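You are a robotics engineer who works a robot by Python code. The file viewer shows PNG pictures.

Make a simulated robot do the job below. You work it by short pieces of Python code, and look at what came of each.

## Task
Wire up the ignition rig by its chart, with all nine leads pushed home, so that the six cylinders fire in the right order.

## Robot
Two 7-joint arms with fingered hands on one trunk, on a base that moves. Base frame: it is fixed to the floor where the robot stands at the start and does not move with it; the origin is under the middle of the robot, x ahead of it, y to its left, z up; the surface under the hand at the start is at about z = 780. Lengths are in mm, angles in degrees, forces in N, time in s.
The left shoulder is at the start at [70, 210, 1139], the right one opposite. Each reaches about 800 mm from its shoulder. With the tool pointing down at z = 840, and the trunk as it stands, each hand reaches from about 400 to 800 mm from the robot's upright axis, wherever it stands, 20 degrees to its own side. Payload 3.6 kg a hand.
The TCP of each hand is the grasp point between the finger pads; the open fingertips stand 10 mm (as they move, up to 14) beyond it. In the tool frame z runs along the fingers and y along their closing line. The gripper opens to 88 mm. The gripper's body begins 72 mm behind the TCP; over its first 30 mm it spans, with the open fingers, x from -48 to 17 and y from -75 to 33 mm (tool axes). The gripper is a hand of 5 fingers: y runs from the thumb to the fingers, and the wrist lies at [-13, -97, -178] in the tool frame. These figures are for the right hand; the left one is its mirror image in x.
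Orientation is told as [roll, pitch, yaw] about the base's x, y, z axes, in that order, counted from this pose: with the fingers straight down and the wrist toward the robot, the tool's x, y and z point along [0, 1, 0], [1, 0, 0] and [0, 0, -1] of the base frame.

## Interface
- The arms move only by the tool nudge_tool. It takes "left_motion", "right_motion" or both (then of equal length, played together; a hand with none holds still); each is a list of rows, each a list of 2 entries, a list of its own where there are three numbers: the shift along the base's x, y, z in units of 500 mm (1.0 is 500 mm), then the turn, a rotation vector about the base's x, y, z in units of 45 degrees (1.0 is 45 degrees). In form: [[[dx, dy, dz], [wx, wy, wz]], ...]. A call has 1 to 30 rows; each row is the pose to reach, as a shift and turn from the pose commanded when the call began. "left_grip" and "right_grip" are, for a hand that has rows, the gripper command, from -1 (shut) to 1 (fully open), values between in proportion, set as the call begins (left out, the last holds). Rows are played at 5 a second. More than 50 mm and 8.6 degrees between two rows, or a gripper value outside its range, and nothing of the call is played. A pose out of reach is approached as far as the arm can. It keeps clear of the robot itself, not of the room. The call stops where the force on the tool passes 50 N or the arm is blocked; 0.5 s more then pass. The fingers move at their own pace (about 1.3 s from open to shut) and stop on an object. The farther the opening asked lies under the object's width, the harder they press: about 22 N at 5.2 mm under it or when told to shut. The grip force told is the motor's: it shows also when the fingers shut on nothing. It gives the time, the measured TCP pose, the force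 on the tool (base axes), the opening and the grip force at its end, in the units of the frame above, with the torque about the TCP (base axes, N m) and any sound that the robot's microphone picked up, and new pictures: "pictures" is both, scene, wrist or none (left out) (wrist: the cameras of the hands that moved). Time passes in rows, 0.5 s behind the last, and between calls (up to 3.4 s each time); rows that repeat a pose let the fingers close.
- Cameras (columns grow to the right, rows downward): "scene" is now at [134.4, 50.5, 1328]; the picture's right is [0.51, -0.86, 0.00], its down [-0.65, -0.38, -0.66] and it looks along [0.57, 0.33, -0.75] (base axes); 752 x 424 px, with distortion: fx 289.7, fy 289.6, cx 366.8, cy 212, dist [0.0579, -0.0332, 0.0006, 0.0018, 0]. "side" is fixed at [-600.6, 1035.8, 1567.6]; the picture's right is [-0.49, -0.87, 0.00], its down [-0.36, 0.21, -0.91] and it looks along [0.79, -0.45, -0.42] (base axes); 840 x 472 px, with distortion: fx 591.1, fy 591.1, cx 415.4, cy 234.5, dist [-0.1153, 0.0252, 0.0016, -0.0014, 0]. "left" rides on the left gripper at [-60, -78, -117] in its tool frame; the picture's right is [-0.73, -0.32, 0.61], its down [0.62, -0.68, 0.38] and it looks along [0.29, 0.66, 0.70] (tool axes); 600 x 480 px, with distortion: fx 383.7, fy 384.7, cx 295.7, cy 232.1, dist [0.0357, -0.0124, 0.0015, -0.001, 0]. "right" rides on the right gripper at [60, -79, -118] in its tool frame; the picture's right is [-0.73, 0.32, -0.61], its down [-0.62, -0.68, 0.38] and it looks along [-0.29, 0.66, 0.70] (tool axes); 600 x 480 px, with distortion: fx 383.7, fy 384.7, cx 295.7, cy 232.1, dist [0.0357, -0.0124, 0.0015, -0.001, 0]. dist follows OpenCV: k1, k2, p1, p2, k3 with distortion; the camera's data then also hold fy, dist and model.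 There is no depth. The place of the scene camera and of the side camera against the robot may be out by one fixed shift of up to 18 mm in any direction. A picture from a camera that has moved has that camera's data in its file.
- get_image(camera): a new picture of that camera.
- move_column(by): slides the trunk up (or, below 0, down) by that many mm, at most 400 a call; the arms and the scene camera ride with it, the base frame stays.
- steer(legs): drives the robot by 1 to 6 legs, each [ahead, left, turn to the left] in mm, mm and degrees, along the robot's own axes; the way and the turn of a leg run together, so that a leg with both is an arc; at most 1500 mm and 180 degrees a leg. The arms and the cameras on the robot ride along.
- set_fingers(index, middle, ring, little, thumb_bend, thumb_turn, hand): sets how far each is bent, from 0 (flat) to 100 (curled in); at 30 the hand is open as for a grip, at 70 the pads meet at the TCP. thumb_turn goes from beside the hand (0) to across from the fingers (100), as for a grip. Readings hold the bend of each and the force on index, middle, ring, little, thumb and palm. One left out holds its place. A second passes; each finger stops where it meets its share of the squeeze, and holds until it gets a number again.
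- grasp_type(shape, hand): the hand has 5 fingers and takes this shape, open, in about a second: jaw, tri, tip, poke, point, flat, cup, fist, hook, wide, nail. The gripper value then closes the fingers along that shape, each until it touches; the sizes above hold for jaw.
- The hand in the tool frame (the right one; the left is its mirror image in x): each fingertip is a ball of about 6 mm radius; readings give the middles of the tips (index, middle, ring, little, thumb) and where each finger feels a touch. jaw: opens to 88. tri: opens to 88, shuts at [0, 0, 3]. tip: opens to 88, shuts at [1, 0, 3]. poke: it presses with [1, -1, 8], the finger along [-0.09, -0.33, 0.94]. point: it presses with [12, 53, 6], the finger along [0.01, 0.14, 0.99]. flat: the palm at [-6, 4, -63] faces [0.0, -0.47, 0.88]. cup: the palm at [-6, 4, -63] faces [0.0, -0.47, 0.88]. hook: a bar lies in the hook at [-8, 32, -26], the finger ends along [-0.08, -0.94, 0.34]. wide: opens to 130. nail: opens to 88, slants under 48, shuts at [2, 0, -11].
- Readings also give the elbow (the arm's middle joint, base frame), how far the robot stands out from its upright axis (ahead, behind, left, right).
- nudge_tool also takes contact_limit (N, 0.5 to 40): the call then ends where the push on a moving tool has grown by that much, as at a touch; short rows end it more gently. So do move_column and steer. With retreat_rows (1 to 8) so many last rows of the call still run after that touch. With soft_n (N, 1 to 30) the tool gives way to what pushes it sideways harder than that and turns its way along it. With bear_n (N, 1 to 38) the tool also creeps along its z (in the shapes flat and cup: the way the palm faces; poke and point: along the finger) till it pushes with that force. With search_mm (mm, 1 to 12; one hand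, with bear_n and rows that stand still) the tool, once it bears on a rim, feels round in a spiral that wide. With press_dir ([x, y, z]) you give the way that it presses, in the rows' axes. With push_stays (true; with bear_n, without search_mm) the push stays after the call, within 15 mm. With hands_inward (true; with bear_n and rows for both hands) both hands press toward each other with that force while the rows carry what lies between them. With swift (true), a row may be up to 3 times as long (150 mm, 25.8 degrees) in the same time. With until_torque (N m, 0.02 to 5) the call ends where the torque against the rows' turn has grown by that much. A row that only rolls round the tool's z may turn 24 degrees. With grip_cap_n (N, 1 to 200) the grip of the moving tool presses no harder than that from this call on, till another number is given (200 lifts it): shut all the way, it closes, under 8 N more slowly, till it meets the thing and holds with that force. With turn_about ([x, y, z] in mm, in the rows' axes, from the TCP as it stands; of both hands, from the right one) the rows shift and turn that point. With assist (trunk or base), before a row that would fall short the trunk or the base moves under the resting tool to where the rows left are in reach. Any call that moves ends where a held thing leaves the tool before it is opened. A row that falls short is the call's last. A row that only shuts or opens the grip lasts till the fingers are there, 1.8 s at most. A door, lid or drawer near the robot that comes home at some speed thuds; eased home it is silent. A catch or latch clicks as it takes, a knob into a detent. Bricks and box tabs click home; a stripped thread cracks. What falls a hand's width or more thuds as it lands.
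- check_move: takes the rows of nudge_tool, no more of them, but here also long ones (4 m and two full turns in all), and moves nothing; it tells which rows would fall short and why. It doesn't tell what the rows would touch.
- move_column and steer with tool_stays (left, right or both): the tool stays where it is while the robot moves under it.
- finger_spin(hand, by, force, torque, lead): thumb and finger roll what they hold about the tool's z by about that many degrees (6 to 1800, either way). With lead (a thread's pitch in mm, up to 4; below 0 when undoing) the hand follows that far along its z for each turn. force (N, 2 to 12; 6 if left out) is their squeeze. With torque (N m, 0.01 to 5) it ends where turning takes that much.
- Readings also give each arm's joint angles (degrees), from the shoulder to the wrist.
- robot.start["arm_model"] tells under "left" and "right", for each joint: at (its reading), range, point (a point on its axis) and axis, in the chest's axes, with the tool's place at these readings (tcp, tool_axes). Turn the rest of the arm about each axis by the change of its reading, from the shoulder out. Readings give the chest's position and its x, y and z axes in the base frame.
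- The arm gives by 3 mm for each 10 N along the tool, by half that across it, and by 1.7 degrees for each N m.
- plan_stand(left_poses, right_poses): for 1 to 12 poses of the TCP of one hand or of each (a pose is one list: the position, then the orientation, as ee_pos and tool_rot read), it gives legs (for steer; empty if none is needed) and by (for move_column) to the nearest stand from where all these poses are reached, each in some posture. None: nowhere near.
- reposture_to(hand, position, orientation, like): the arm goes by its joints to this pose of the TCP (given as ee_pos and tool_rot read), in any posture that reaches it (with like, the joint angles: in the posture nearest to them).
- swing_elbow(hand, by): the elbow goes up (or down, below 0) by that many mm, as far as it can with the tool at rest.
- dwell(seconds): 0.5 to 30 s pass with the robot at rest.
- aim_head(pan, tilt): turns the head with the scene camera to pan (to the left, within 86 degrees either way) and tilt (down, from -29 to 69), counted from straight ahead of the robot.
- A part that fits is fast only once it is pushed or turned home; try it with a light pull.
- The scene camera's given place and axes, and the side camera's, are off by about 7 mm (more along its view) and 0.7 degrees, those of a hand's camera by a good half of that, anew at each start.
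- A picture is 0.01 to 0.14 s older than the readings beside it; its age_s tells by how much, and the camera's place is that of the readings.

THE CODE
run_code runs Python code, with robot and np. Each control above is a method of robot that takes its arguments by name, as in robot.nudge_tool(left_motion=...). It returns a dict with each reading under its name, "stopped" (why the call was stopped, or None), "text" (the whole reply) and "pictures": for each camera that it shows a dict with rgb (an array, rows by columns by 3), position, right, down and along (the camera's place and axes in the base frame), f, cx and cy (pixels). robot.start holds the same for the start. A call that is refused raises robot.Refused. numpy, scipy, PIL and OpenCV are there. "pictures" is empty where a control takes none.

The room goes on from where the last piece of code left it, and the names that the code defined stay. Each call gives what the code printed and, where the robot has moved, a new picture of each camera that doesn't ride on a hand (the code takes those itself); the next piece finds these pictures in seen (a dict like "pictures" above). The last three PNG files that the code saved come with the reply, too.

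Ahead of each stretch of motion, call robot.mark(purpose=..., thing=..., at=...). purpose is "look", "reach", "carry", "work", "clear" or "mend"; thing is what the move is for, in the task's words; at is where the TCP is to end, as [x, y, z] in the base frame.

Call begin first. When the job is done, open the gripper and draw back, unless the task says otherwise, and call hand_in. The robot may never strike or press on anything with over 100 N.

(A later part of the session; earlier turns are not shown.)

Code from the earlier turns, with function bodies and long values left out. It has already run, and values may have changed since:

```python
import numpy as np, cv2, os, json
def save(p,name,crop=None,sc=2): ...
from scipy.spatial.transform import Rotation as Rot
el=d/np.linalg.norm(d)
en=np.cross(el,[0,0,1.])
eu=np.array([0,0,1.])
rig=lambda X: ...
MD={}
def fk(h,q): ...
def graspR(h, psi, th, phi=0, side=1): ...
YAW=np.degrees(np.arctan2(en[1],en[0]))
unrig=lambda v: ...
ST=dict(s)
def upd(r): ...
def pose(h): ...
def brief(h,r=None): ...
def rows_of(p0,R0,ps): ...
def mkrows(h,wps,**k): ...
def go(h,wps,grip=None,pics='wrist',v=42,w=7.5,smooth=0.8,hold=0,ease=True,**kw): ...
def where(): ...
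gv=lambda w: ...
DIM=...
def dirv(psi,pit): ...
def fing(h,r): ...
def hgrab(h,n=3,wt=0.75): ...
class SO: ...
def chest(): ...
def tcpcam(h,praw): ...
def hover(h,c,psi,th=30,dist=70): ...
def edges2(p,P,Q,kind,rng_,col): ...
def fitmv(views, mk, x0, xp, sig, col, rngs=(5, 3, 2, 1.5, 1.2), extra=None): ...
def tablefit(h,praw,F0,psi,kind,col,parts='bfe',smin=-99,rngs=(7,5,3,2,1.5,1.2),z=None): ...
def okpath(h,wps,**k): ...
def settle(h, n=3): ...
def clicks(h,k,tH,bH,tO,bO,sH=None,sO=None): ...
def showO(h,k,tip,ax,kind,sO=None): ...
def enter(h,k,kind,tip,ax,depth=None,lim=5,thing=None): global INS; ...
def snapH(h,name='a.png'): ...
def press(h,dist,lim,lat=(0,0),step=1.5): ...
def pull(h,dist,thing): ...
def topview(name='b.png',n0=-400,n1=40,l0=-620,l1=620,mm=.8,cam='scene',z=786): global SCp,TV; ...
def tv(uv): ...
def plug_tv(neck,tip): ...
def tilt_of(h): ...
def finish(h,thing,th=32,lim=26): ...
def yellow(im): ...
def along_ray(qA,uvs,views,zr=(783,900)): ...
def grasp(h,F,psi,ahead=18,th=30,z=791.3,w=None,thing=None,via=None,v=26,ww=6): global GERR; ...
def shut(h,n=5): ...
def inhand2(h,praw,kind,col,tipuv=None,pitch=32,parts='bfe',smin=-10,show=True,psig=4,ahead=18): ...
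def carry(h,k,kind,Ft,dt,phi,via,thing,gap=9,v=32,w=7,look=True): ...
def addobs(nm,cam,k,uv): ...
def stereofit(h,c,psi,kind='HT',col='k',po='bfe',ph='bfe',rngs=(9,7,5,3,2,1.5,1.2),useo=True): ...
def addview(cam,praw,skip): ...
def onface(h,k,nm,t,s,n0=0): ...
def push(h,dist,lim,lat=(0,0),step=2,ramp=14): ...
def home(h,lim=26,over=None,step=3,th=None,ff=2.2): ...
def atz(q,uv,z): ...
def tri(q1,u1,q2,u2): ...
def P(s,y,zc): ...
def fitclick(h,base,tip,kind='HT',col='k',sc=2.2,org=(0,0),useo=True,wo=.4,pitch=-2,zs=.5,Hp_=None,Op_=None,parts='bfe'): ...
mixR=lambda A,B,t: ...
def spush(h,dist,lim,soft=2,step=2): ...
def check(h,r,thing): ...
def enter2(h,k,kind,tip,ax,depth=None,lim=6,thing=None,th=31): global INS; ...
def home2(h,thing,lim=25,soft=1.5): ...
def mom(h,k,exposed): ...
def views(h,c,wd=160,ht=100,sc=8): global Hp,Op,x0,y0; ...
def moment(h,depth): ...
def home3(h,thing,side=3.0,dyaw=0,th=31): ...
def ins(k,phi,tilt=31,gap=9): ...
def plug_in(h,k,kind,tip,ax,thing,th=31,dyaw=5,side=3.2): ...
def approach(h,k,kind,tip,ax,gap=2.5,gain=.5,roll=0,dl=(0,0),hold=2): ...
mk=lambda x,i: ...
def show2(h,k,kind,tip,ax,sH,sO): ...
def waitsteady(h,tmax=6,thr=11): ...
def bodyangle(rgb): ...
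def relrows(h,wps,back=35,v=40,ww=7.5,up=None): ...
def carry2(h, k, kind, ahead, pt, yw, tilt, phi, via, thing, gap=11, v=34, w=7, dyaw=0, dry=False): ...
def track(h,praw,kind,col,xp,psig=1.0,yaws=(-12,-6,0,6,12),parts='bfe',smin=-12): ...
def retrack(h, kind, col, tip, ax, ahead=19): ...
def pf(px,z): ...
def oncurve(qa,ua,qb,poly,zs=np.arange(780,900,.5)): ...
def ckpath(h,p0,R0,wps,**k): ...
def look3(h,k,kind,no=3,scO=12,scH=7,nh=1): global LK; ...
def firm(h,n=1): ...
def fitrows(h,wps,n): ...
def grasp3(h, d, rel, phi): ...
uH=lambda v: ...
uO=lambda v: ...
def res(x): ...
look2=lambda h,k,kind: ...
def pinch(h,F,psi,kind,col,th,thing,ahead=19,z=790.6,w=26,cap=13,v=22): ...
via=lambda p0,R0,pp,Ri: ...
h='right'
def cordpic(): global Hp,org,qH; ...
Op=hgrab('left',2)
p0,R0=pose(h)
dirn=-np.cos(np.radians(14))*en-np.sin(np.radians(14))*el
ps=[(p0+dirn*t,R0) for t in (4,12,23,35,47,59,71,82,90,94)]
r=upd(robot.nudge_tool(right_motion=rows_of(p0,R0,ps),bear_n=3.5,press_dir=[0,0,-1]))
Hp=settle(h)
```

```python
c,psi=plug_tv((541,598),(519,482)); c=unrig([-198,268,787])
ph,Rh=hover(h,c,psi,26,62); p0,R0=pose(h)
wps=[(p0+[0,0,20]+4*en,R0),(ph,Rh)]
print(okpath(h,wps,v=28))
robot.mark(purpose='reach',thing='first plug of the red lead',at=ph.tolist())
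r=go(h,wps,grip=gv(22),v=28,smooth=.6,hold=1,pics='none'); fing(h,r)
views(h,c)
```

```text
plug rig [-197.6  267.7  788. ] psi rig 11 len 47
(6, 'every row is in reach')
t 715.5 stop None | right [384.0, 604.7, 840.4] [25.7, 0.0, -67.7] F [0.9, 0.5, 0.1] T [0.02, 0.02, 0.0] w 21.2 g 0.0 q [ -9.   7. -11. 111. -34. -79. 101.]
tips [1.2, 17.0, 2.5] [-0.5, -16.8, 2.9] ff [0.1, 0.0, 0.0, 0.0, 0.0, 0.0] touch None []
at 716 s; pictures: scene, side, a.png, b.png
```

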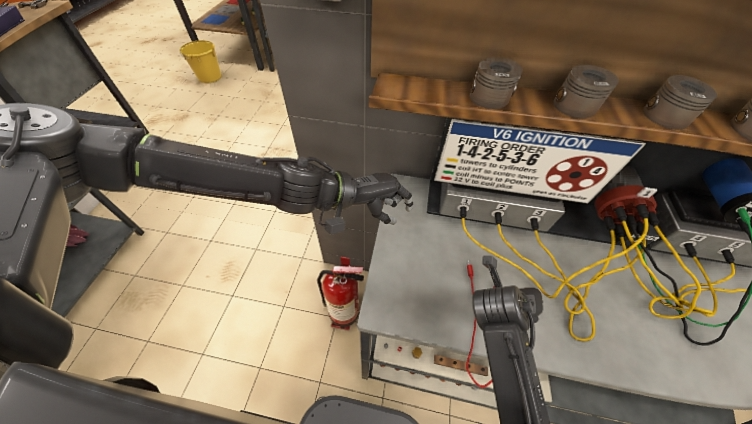

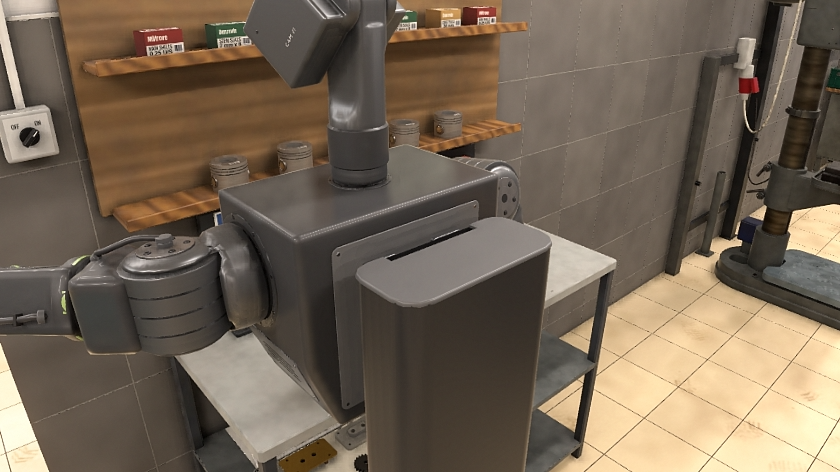

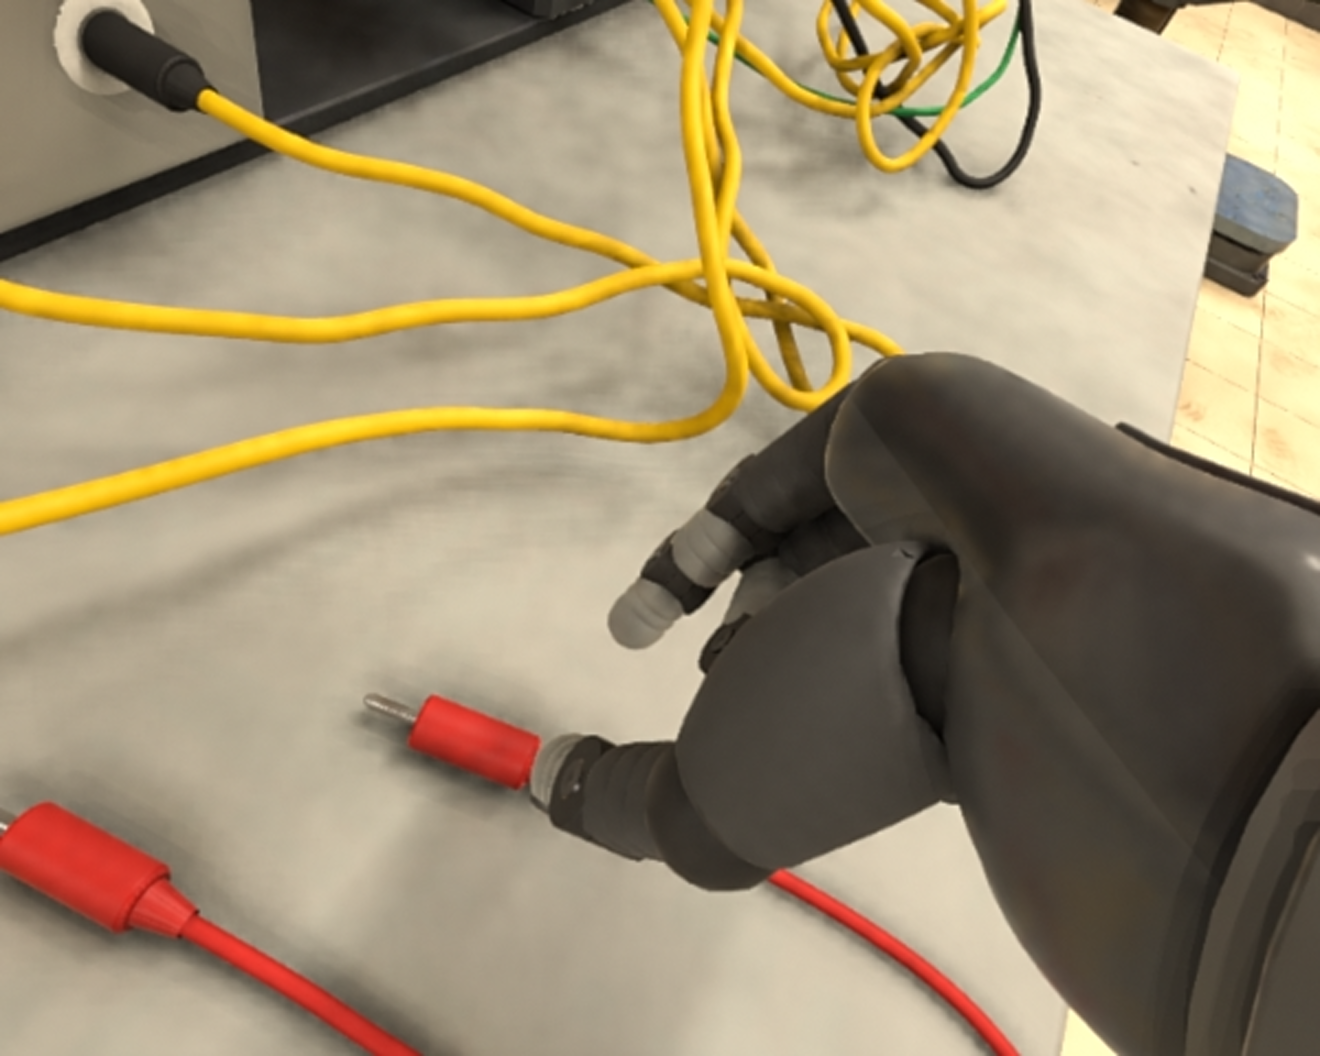

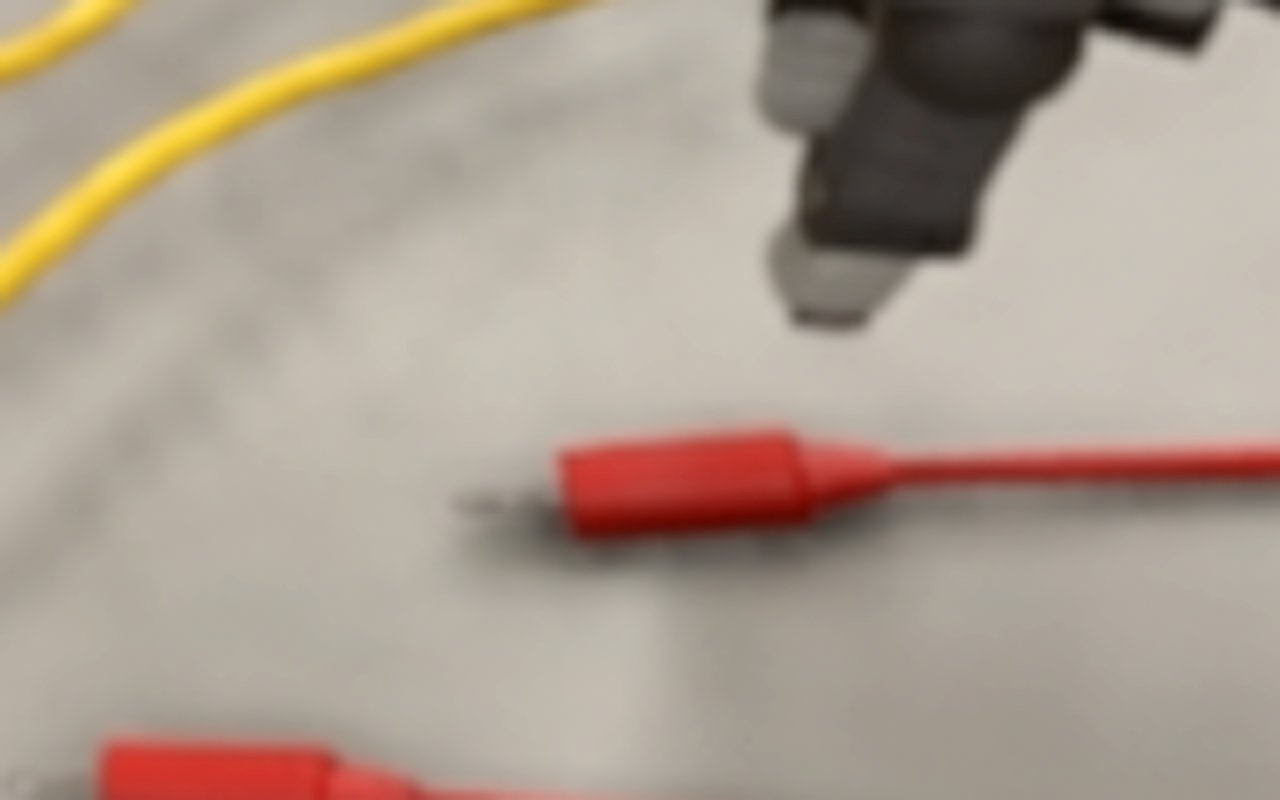

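```python
x=fitclick(h,(419,721),(363,699),'LV','r',useo=True,pitch=0,parts='bf')
F,psi=x[:3],x[3]
Rg=graspR(h,psi,26); d=dirv(psi,0); tg=F-18*d-Rg@np.array([.4,.3,3.]); tg[2]=790.5
print(DIM['LV'],where())
for own,phi in ((340,20),(400,16),(440,14)):
  for nn in (-200,-150):
    l_=521-own; Ri=graspR(h,YAW,28,phi)
    wps=[(tg,Rg),(tg+[0,0,50],Rg),(unrig([nn,l_,1000]),graspR(h,YAW+5,28,phi)),(unrig([-50,l_,972]),Ri),(unrig([-15,l_,972]),graspR(h,YAW,32,phi))]
    print(own,nn,okpath(h,wps,v=35,w=7))
def tract(legs,hand0,L=395,r0=(-178,326)):
    r=np.array(r0,float); hd=np.array(hand0,float); out=[]
    for lg in legs:
        for i in range(100):
            hd=hd+np.array(lg)/100; v=r-hd; D=np.linalg.norm(v)
            if D>L: r=hd+v/D*L
            out.append(r.copy())
    o=np.array(out); return [(l,int(np.interp(-l,-o[:,1],o[:,0]))) for l in (250,150,100,50,0)],o[-1].round(),hd.round(),int(o[:,0].min())
for legs in ([(-180,-330),(180,-210),(150,0)],[(-220,-380),(220,-160),(150,0)],[(-200,-200),(0,-220),(200,-120),(150,0)],[(-160,-150),(0,-300),(160,-90),(150,0)]):
    print(legs,tract(legs,(-245,181)))
```

```text
plug front [-186.5  268.2  785.9] psi rig 13.2 pitch -0.2 rms 0.13
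robot rig [-665.   520.7 1277.1] hd 0.1
{'rb': 6.2, 'lb': 26.0, 'rp': 1.8, 'lp': 13.5, 'lc': 10.0, 'r1': 4.2, 'r2': 2.6} None
340 -200 (15, "right hand would fall short: row 6, 7, 8, 9, 10, 11, 12, 13, 14, 15 (row 6: the arm would meet the robot's body; short by 9.0 mm and 1.0 degrees; another posture of the arm reaches the last pose; with assist the robot looks for a place from which the rows are in reach)")
340 -150 (14, "right hand would fall short: row 7, 8, 9, 10, 11, 12, 13, 14 (row 7: the arm would meet the robot's body; short by 34.0 mm and 4.0 degrees; another posture of the arm reaches the last pose; with assist the robot looks for a place from which the rows are in reach)")
400 -200 (16, "right hand would fall short: row 7, 8, 9, 10, 11, 12, 13, 14, 15, 16 (row 7: the arm would meet the robot's body; short by 12.0 mm and 1.0 degrees; another posture of the arm reaches the last pose; with assist the robot looks for a place from which the rows are in reach)")
400 -150 (15, "right hand would fall short: row 8, 9, 10, 11, 12, 13, 14 (row 8: the arm would meet the robot's body; short by 32.0 mm and 3.0 degrees; another posture of the arm reaches the last pose; with assist the robot looks for a place from which the rows are in reach)")
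440 -200 (17, "right hand would fall short: row 8, 9, 10, 11, 12, 13, 14, 15 (row 8: the arm would meet the robot's body; short by 16.0 mm and 1.0 degrees; another posture of the arm reaches the last pose; with assist the robot looks for a place from which the rows are in reach)")
440 -150 (16, "right hand would fall short: row 9, 10, 11, 12, 13 (row 9: the arm would meet the robot's body; short by 29.0 mm and 2.0 degrees; another posture of the arm reaches the last pose; with assist the robot looks for a place from which the rows are in reach)")
[(-180, -330), (180, -210), (150, 0)] ([(250, -217), (150, -260), (100, -268), (50, -269), (0, -258)], array([-258.,    1.]), array([ -95., -359.]), -269)
[(-220, -380), (220, -160), (150, 0)] ([(250, -218), (150, -273), (100, -287), (50, -289), (0, -276)], array([-274.,   -7.]), array([ -95., -359.]), -289)
[(-200, -200), (0, -220), (200, -120), (150, 0)] ([(250, -233), (150, -285), (100, -302), (50, -303), (0, -290)], array([-284.,  -12.]), array([ -95., -359.]), -304)
[(-160, -150), (0, -300), (160, -90), (150, 0)] ([(250, -223), (150, -267), (100, -284), (50, -288), (0, -276)], array([-273.,   -6.]), array([ -95., -359.]), -288)
at 716 s; pictures: scene, side, a.png
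```

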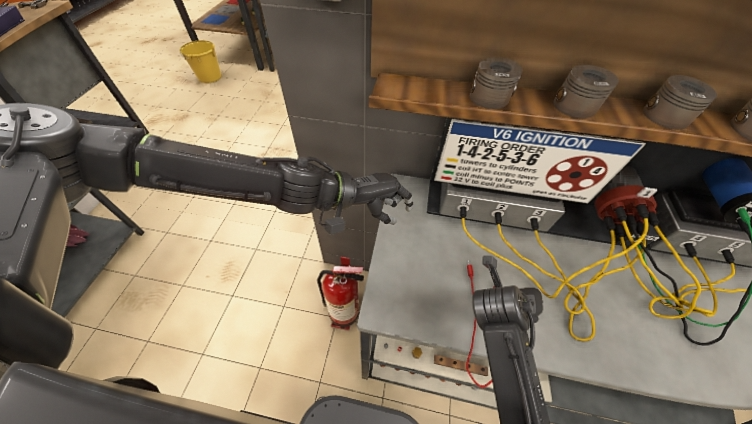

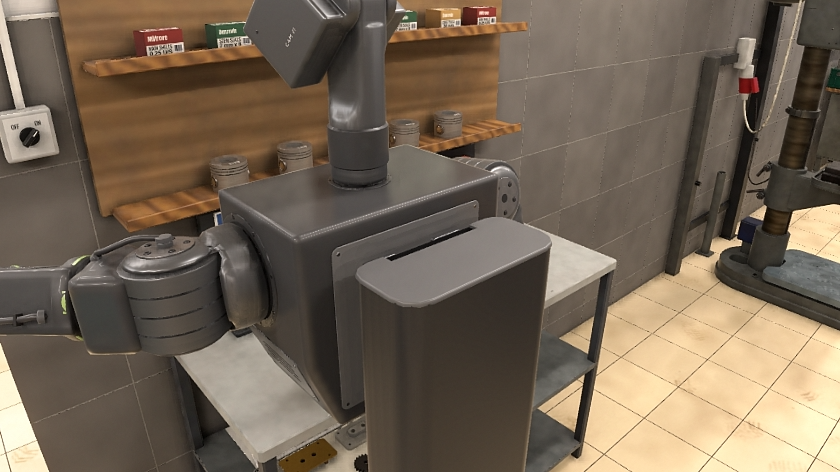

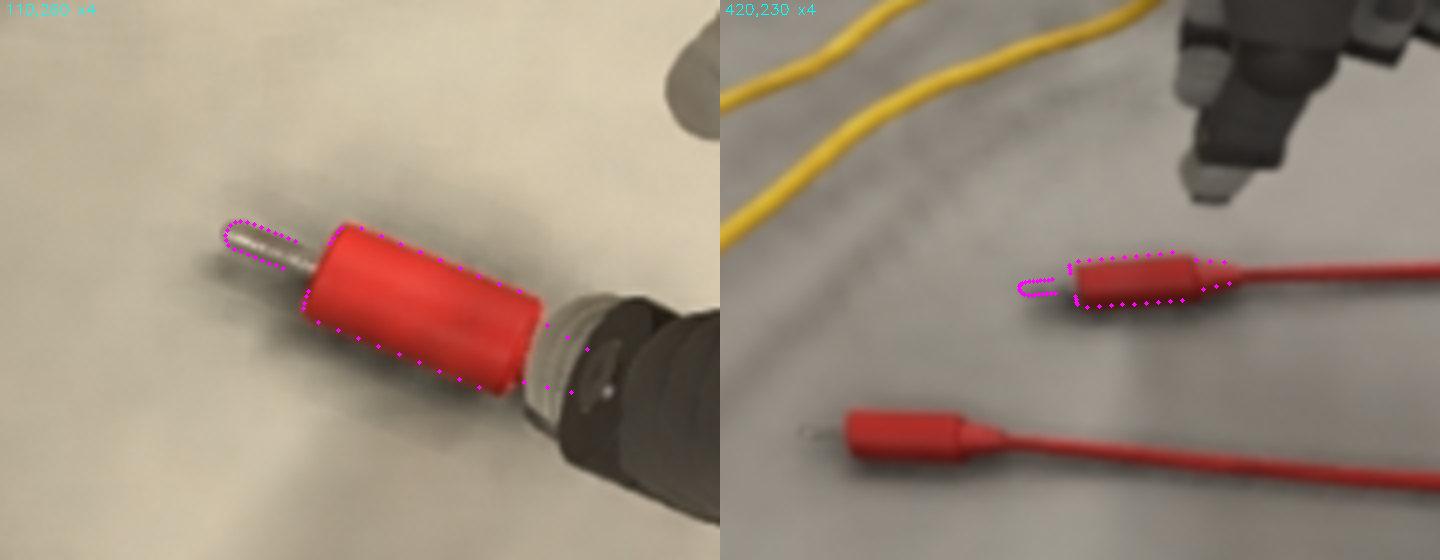

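```python
def selfmotion(h,p,R,q0,steps=160,dq=2.0,every=8):
    cp_,cR=chest(); p=cR.T@(p-cp_); R=cR.T@R; m=MD[h]
    def corr_(q):
        for k in range(12):
            x,Rr,P,A=fk(h,q); e=np.r_[(p-x)/300,Rot.from_matrix(R@Rr.T).as_rotvec()]
            J=np.vstack([np.cross(A,x-P).T/300,A.T]); d=np.linalg.pinv(J)@e; d*=min(1,.3/(np.abs(d).max()+1e-9)); q=q+np.degrees(d)
        return q,J,P
    q,J,P=corr_(np.array(q0,float)); prev=None
    for s in range(steps):
        nv=np.linalg.svd(J)[2][-1]
        if prev is None: nv*=np.sign(fk(h,q+nv)[2][3][2]-P[3][2])
        else: nv*=np.sign(nv@prev)
        prev=nv
        if s%every==0: print(q.round(),'elbow',rig(cp_+cR@P[3]).round(),'OK' if np.all((q>=m['lo'])&(q<=m['hi'])) else 'out')
        q,J,P=corr_(q+nv*dq)
p0,R0=pose(h)
print('hover'); selfmotion(h,p0,R0,ST[h+'_joint angles'],steps=120)
print('grasp'); selfmotion(h,tg,Rg,ST[h+'_joint angles'],steps=120)
```

```text
hover
[ -9.   6. -11. 111. -34. -79. 101.] elbow [-614.  280.  971.] OK
[ -7.  15. -18. 111. -29. -84. 109.] elbow [-601.  236.  977.] out
[ -3.  24. -26. 111. -24. -88. 118.] elbow [-583.  198.  989.] out
[  1.  31. -34. 111. -18. -92. 126.] elbow [-562.  166. 1005.] out
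[  7.  37. -43. 111. -12. -94. 134.] elbow [-539.  140. 1024.] out
[ 14.  42. -53. 111.  -7. -95. 141.] elbow [-515.  122. 1044.] out
[ 22.  45. -64. 111.  -2. -96. 148.] elbow [-492.  109. 1064.] out
[ 31.  47. -74. 111.   3. -95. 155.] elbow [-470.  102. 1084.] out
[ 39.  49. -85. 111.   8. -95. 161.] elbow [-448.   98. 1104.] out
[ 48.  48. -96. 111.  12. -94. 167.] elbow [-427.   99. 1124.] out
[  57.   47. -107.  111.   16.  -92.  173.] elbow [-406.  103. 1145.] out
[  65.   45. -118.  111.   21.  -90.  179.] elbow [-384.  111. 1166.] out
[  73.   41. -128.  111.   25.  -87.  186.] elbow [-362.  125. 1188.] out
[  80.   36. -138.  111.   30.  -84.  193.] elbow [-341.  145. 1211.] out
[  86.   29. -147.  111.   34.  -79.  200.] elbow [-321.  172. 1233.] out
grasp
[ -6.   7. -12.  99. -34. -70. 105.] elbow [-600.  277.  970.] OK
[ -4.  15. -20.  99. -29. -74. 113.] elbow [-588.  237.  977.] OK
[ -0.  23. -29.  98. -24. -78. 122.] elbow [-570.  202.  988.] OK
[  4.  30. -38.  98. -19. -81. 129.] elbow [-549.  173. 1003.] out
[ 10.  35. -48.  98. -13. -84. 137.] elbow [-527.  151. 1021.] out
[ 17.  39. -59.  98.  -8. -85. 144.] elbow [-503.  135. 1039.] out
[ 25.  42. -69.  98.  -3. -86. 151.] elbow [-480.  124. 1057.] out
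[ 33.  44. -81.  98.   2. -86. 157.] elbow [-457.  118. 1076.] out
[ 41.  44. -92.  98.   6. -85. 164.] elbow [-434.  117. 1095.] out
[  50.   43. -103.   98.   11.  -84.  170.] elbow [-412.  120. 1114.] out
[  58.   41. -114.   98.   15.  -83.  176.] elbow [-390.  127. 1133.] out
[  65.   38. -125.   98.   20.  -81.  183.] elbow [-367.  140. 1153.] out
[  72.   33. -135.   98.   25.  -78.  190.] elbow [-345.  158. 1173.] out
[  78.   27. -145.   98.   30.  -74.  197.] elbow [-325.  183. 1193.] out
[  82.   20. -154.   98.   34.  -70.  205.] elbow [-308.  214. 1210.] out
at 716 s; pictures: none, as the robot has not moved
```

```python
G=lambda ps_,t_,f_:graspR(h,YAW+ps_,t_,f_)
tail=[(unrig([-50,81,972]),G(0,28,14)),(unrig([-15,81,972]),G(0,32,14))]
for nm,wps in {
 'a':[(tg+[0,0,50],Rg),(unrig([-190,140,890]),G(13,26,5)),(unrig([-150,60,960]),G(10,26,12)),(unrig([-130,81,1000]),G(5,28,14))],
 'b':[(tg+[0,0,50],Rg),(unrig([-150,140,890]),G(13,20,10)),(unrig([-110,60,950]),G(10,20,18)),(unrig([-120,81,1000]),G(5,26,14))],
 'c':[(tg+[0,0,45],G(13,26,10)),(unrig([-190,180,870]),G(10,26,28)),(unrig([-160,90,930]),G(5,26,28)),(unrig([-140,81,1000]),G(0,28,18))],
 'd':[(tg+[0,0,50],Rg),(unrig([-190,160,900]),G(35,26,0)),(unrig([-160,90,960]),G(25,26,10)),(unrig([-140,81,1000]),G(5,28,14))],
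 'e':[(tg+[0,0,50],Rg),(unrig([-190,120,890]),G(13,26,0)),(unrig([-170,0,930]),G(10,26,10)),(unrig([-150,0,1000]),G(5,28,14))],
 }.items():
    print(nm,okpath(h,[(tg,Rg)]+wps+tail,v=35,w=7))
for legs in ([(-280,-300),(280,-141),(90,0)],[(-280,-250),(0,-100),(280,-91),(90,0)],[(-300,-330),(300,-111),(90,0)]):
    print(legs,tract(legs,(-185,81)))
```

```text
a (17, 'every row is in reach')
b (17, 'every row is in reach')
c (16, "right hand would fall short: row 6, 7, 8, 9, 10, 11, 12, 13, 14, 15, 16 (row 6: the arm would meet the robot's body; short by 22.0 mm and 4.0 degrees; another posture of the arm reaches the last pose; with assist the robot looks for a place from which the rows are in reach)")
d (18, 'every row is in reach')
e (20, 'every row is in reach')
[(-280, -300), (280, -141), (90, 0)] ([(250, -207), (150, -256), (100, -276), (50, -274), (0, -261)], array([-261.,   -1.]), array([ -95., -360.]), -277)
[(-280, -250), (0, -100), (280, -91), (90, 0)] ([(250, -212), (150, -269), (100, -295), (50, -299), (0, -285)], array([-280.,  -11.]), array([ -95., -360.]), -301)
[(-300, -330), (300, -111), (90, 0)] ([(250, -207), (150, -255), (100, -282), (50, -286), (0, -273)], array([-270.,   -6.]), array([ -95., -360.]), -288)
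at 716 s; pictures: scene, side
```

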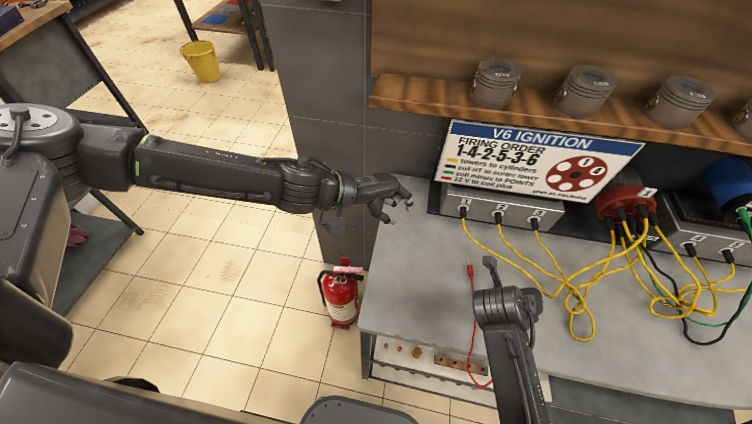

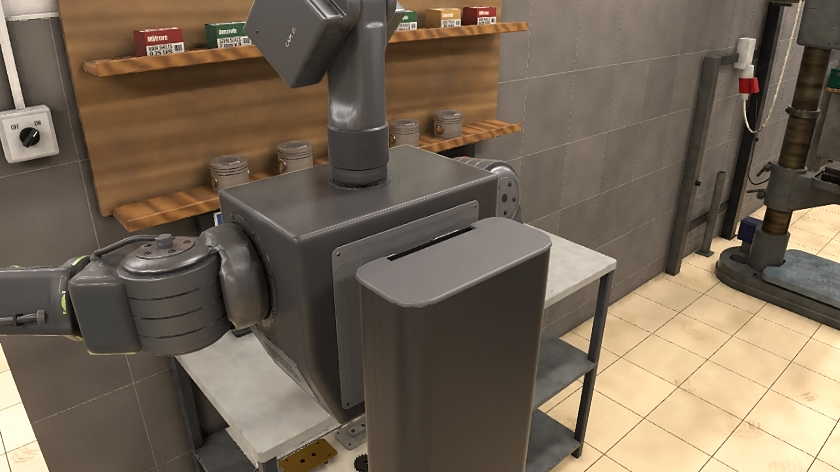

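```python
Ft,dt=pinch(h,F,psi,'LV','r',26,'first plug of the red lead',ahead=17.5,z=790.8,w=21,cap=13)
```

```text
t 717.1 stop None | right [401.6, 606.6, 791.2] [26.2, 0.1, -65.5] F [-0.1, -0.7, 0.2] T [0.02, -0.02, 0.02] w 21.2 g 0.0 q [ -7.   7. -11.  99. -34. -69. 105.]
tips [1.2, 17.0, 2.5] [-0.5, -16.8, 2.9] ff [0.0, 0.1, 0.0, 0.0, 0.1, 0.0] touch None []
err [ 0.7  2.3 -0.4]
t 719.1 stop None | right [402.4, 606.9, 790.7] [26.2, 0.1, -65.5] F [-0.1, -0.8, -0.4] T [0.03, 0.02, -0.01] w 9.7 g 13.3 q [ -7.   7. -11.  99. -34. -69. 105.]
tips [0.9, 9.8, 2.6] [-0.4, -8.8, 1.8] ff [11.4, 0.1, 0.0, 0.0, 11.3, 0.0] touch [[1.3, 8.1, 3.2], None, None, None, [0.7, -5.0, 2.0]] []
in hand: ahead,y,up,pitch,yaw [16.3 -2.2  3.5 26.8  0. ] score 27.3 rms 0.38 sd [0.2 0.3 0.6 1.7 1.2] tip [28.7 -2.2 12.9]
at 719 s; pictures: scene, side, a.png
```

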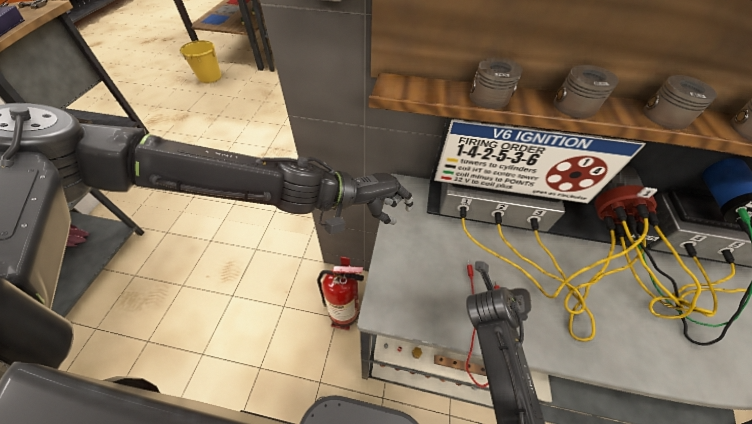

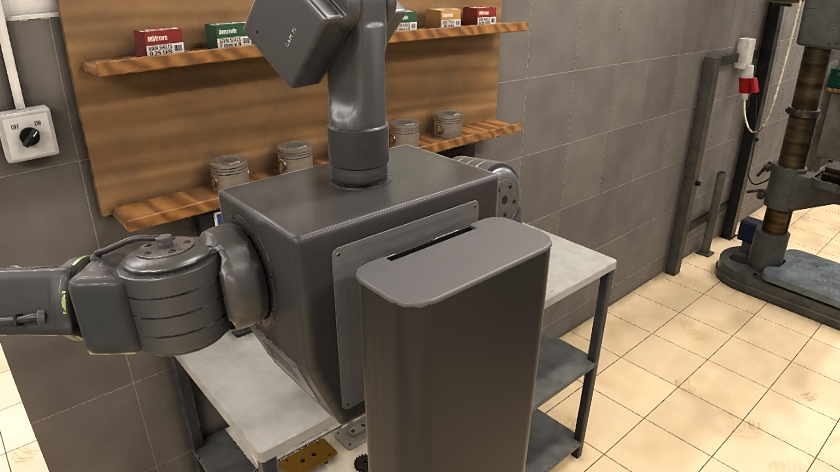

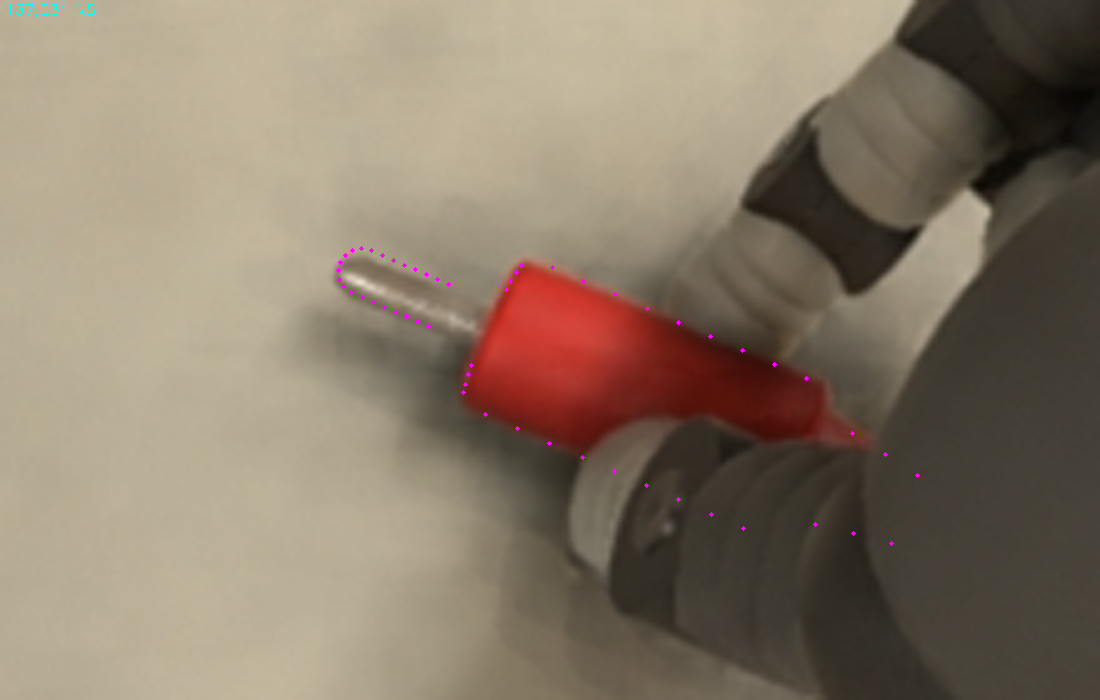

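```python
p0,R0=pose(h); pl,Rl=pose('left')
wps=[(p0+[0,0,50],R0),(unrig([-190,140,890]),G(13,26,5)),(unrig([-155,65,960]),G(10,26,12)),(unrig([-135,81,1000]),G(5,28,14))]
rowsR=mkrows(h,wps,v=26,w=6,smooth=.8); n=len(rowsR)
rowsL=[[[0,0,0],[0,0,0]]]*5+fitrows('left',[(pl-150*el+8*eu,Rl)],n-5)
t=robot.check_move(right_motion=rowsR,left_motion=rowsL)['text']; print(n,t[:200])
if t.startswith('every'):
    robot.mark(purpose='carry',thing='red lead to the 12 V socket',at=wps[-1][0].tolist())
    r=upd(robot.nudge_tool(right_motion=rowsR,left_motion=rowsL)); brief(h); fing(h,r); brief('left')
    snapH(h); topview('b.png',-460,20,-50,480,.5)
```

```text
15 every row is in reach
left fingertips at the last pose, as now bent (base frame): [[400.0, 708.0, 1039.0], [382.0, 746.0, 1064.0], [388.0, 760.0, 1064.0], [392.0, 770.0, 1066.0], [372.0, 727.0, 1024.0
t 722.7 stop None | right [508.1, 442.9, 998.2] [27.9, 13.7, -73.5] F [0.3, 0.2, 0.5] T [0.02, 0.03, 0.05] w 9.6 g 13.7 q [ 45. -16.  56. 104. -36. -81.  34.]
tips [0.9, 9.8, 2.6] [-0.4, -8.8, 1.8] ff [10.9, 0.0, 0.0, 0.1, 10.8, 0.0] touch [[0.8, 7.0, 3.2], None, None, None, [0.5, -4.8, 1.5]] []
t 722.7 stop None | left [386.1, 717.4, 1032.8] [-20.0, -25.1, -33.0] F [0.8, 0.1, 0.6] T [0.04, 0.0, 0.0] w 26.0 g 0.0 q [  81.   21. -105.  106.   14.  -26.   92.]
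at 723 s; pictures: scene, side, a.png, b.png
```

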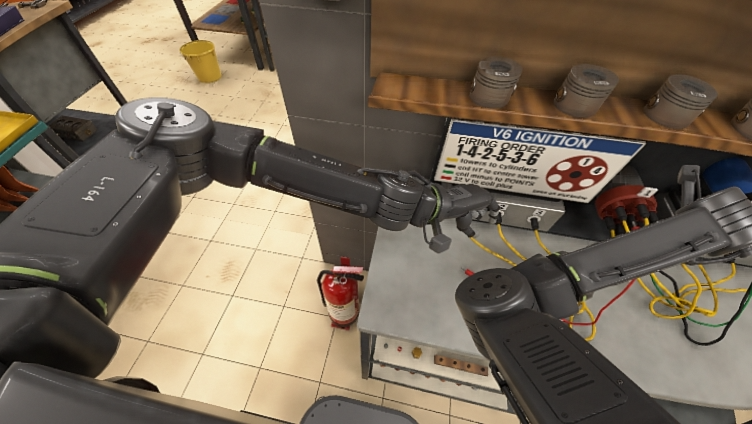

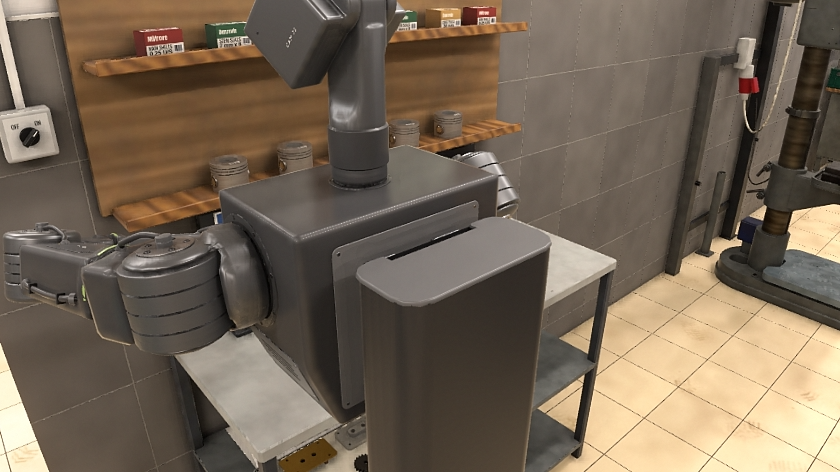

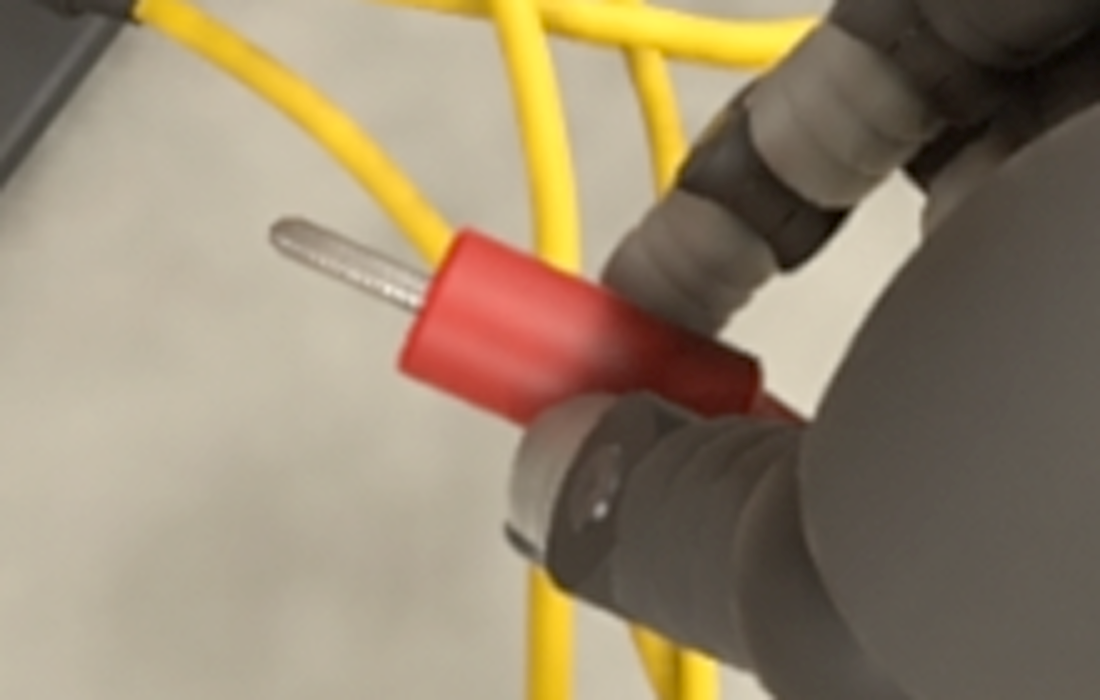

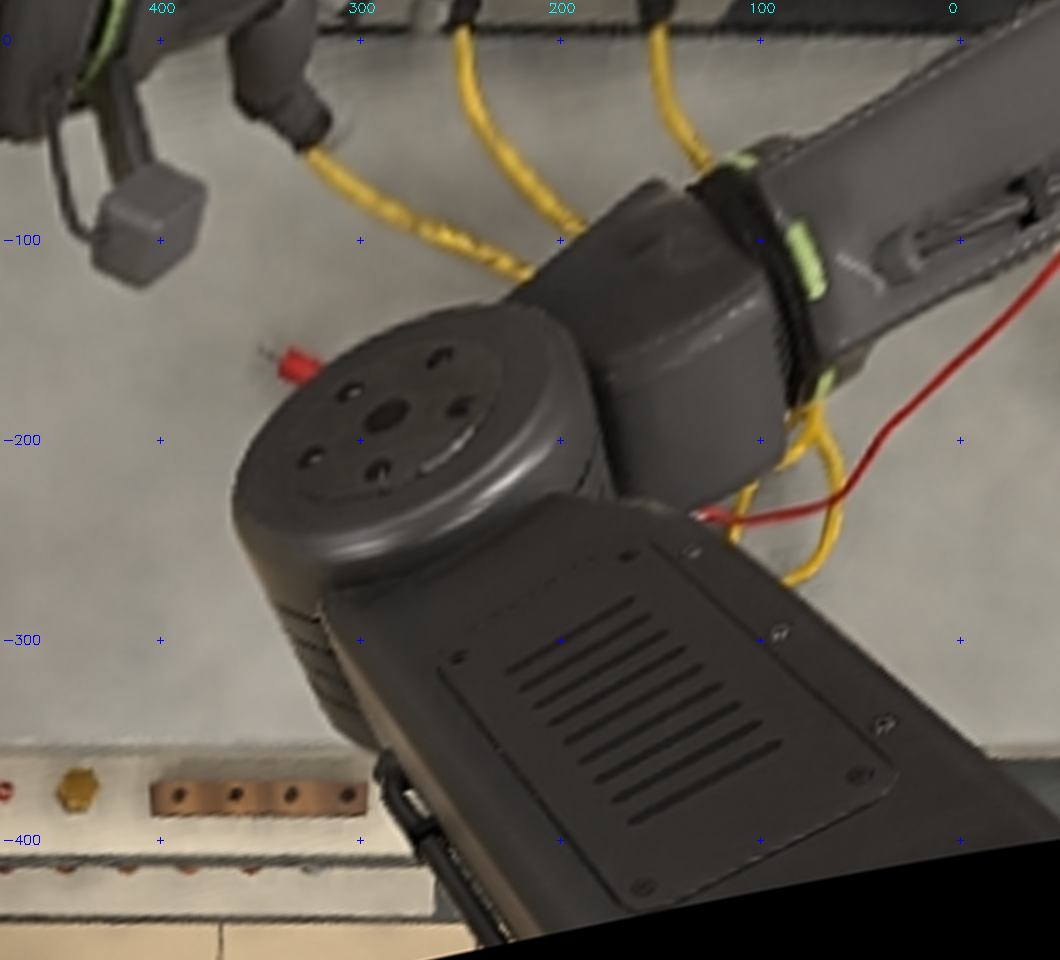

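```python
Op=hgrab('left',2); save(Op['rgb'],'a.png',sc=2.2)
print('elbow',rig(np.array(ST['right_elbow'])),'left tcp',rig(pose('left')[0]),ST['stands out'])
p0,R0=pose(h)
print('pre-insert'); selfmotion(h,unrig([-45,81,972]),G(0,28,14),ST[h+'_joint angles'],steps=1)
```

```text
elbow [-369.4  371.6 1074.1] left tcp [-199.4  373.6 1032.8] [541.0, 267.0, 354.0, 495.0]
pre-insert
[ 52. -11.  55.  78. -46. -69.  53.] elbow [-344.  344. 1098.] OK
at 723 s; pictures: a.png
```

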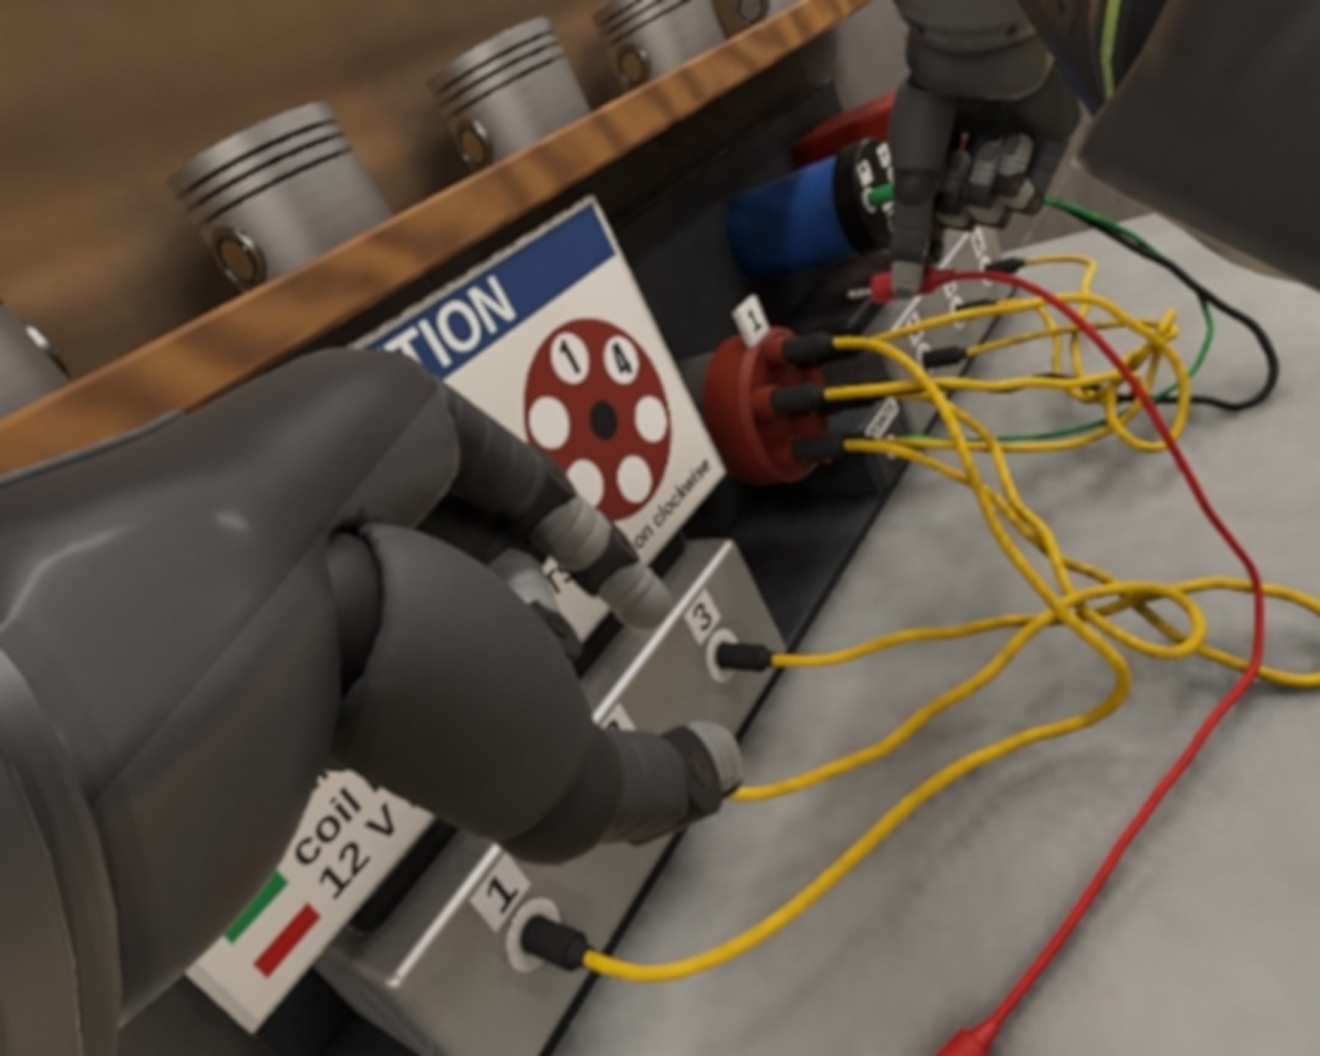

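```python
robot.mark(purpose='carry',thing='red lead to the 12 V socket',at=unrig([-135,-360,1000]).tolist())
r=upd(robot.steer(legs=[[-265,-240,0],[0,-95,0]])); brief(h); fing(h,r); where()
Op=hgrab('left',2); save(Op['rgb'],'a.png',sc=2.2)
topview('b.png',-460,20,-350,350,.6)
```

```text
t 726.6 stop None | right [320.5, 60.5, 998.3] [28.0, 13.8, -73.6] F [-0.4, -1.2, -0.3] T [0.06, -0.03, -0.01] w 9.6 g 12.8 q [ 45. -16.  56. 104. -36. -81.  34.]
tips [0.9, 9.8, 2.6] [-0.4, -8.8, 1.8] ff [11.1, 0.0, 0.0, 0.0, 11.1, 0.1] touch [[0.9, 6.5, 3.0], None, None, None, [0.1, -4.7, 1.7]] []
robot rig [-926.3  183.  1276.3] hd 0.7
at 729 s; pictures: scene, side, a.png, b.png
```

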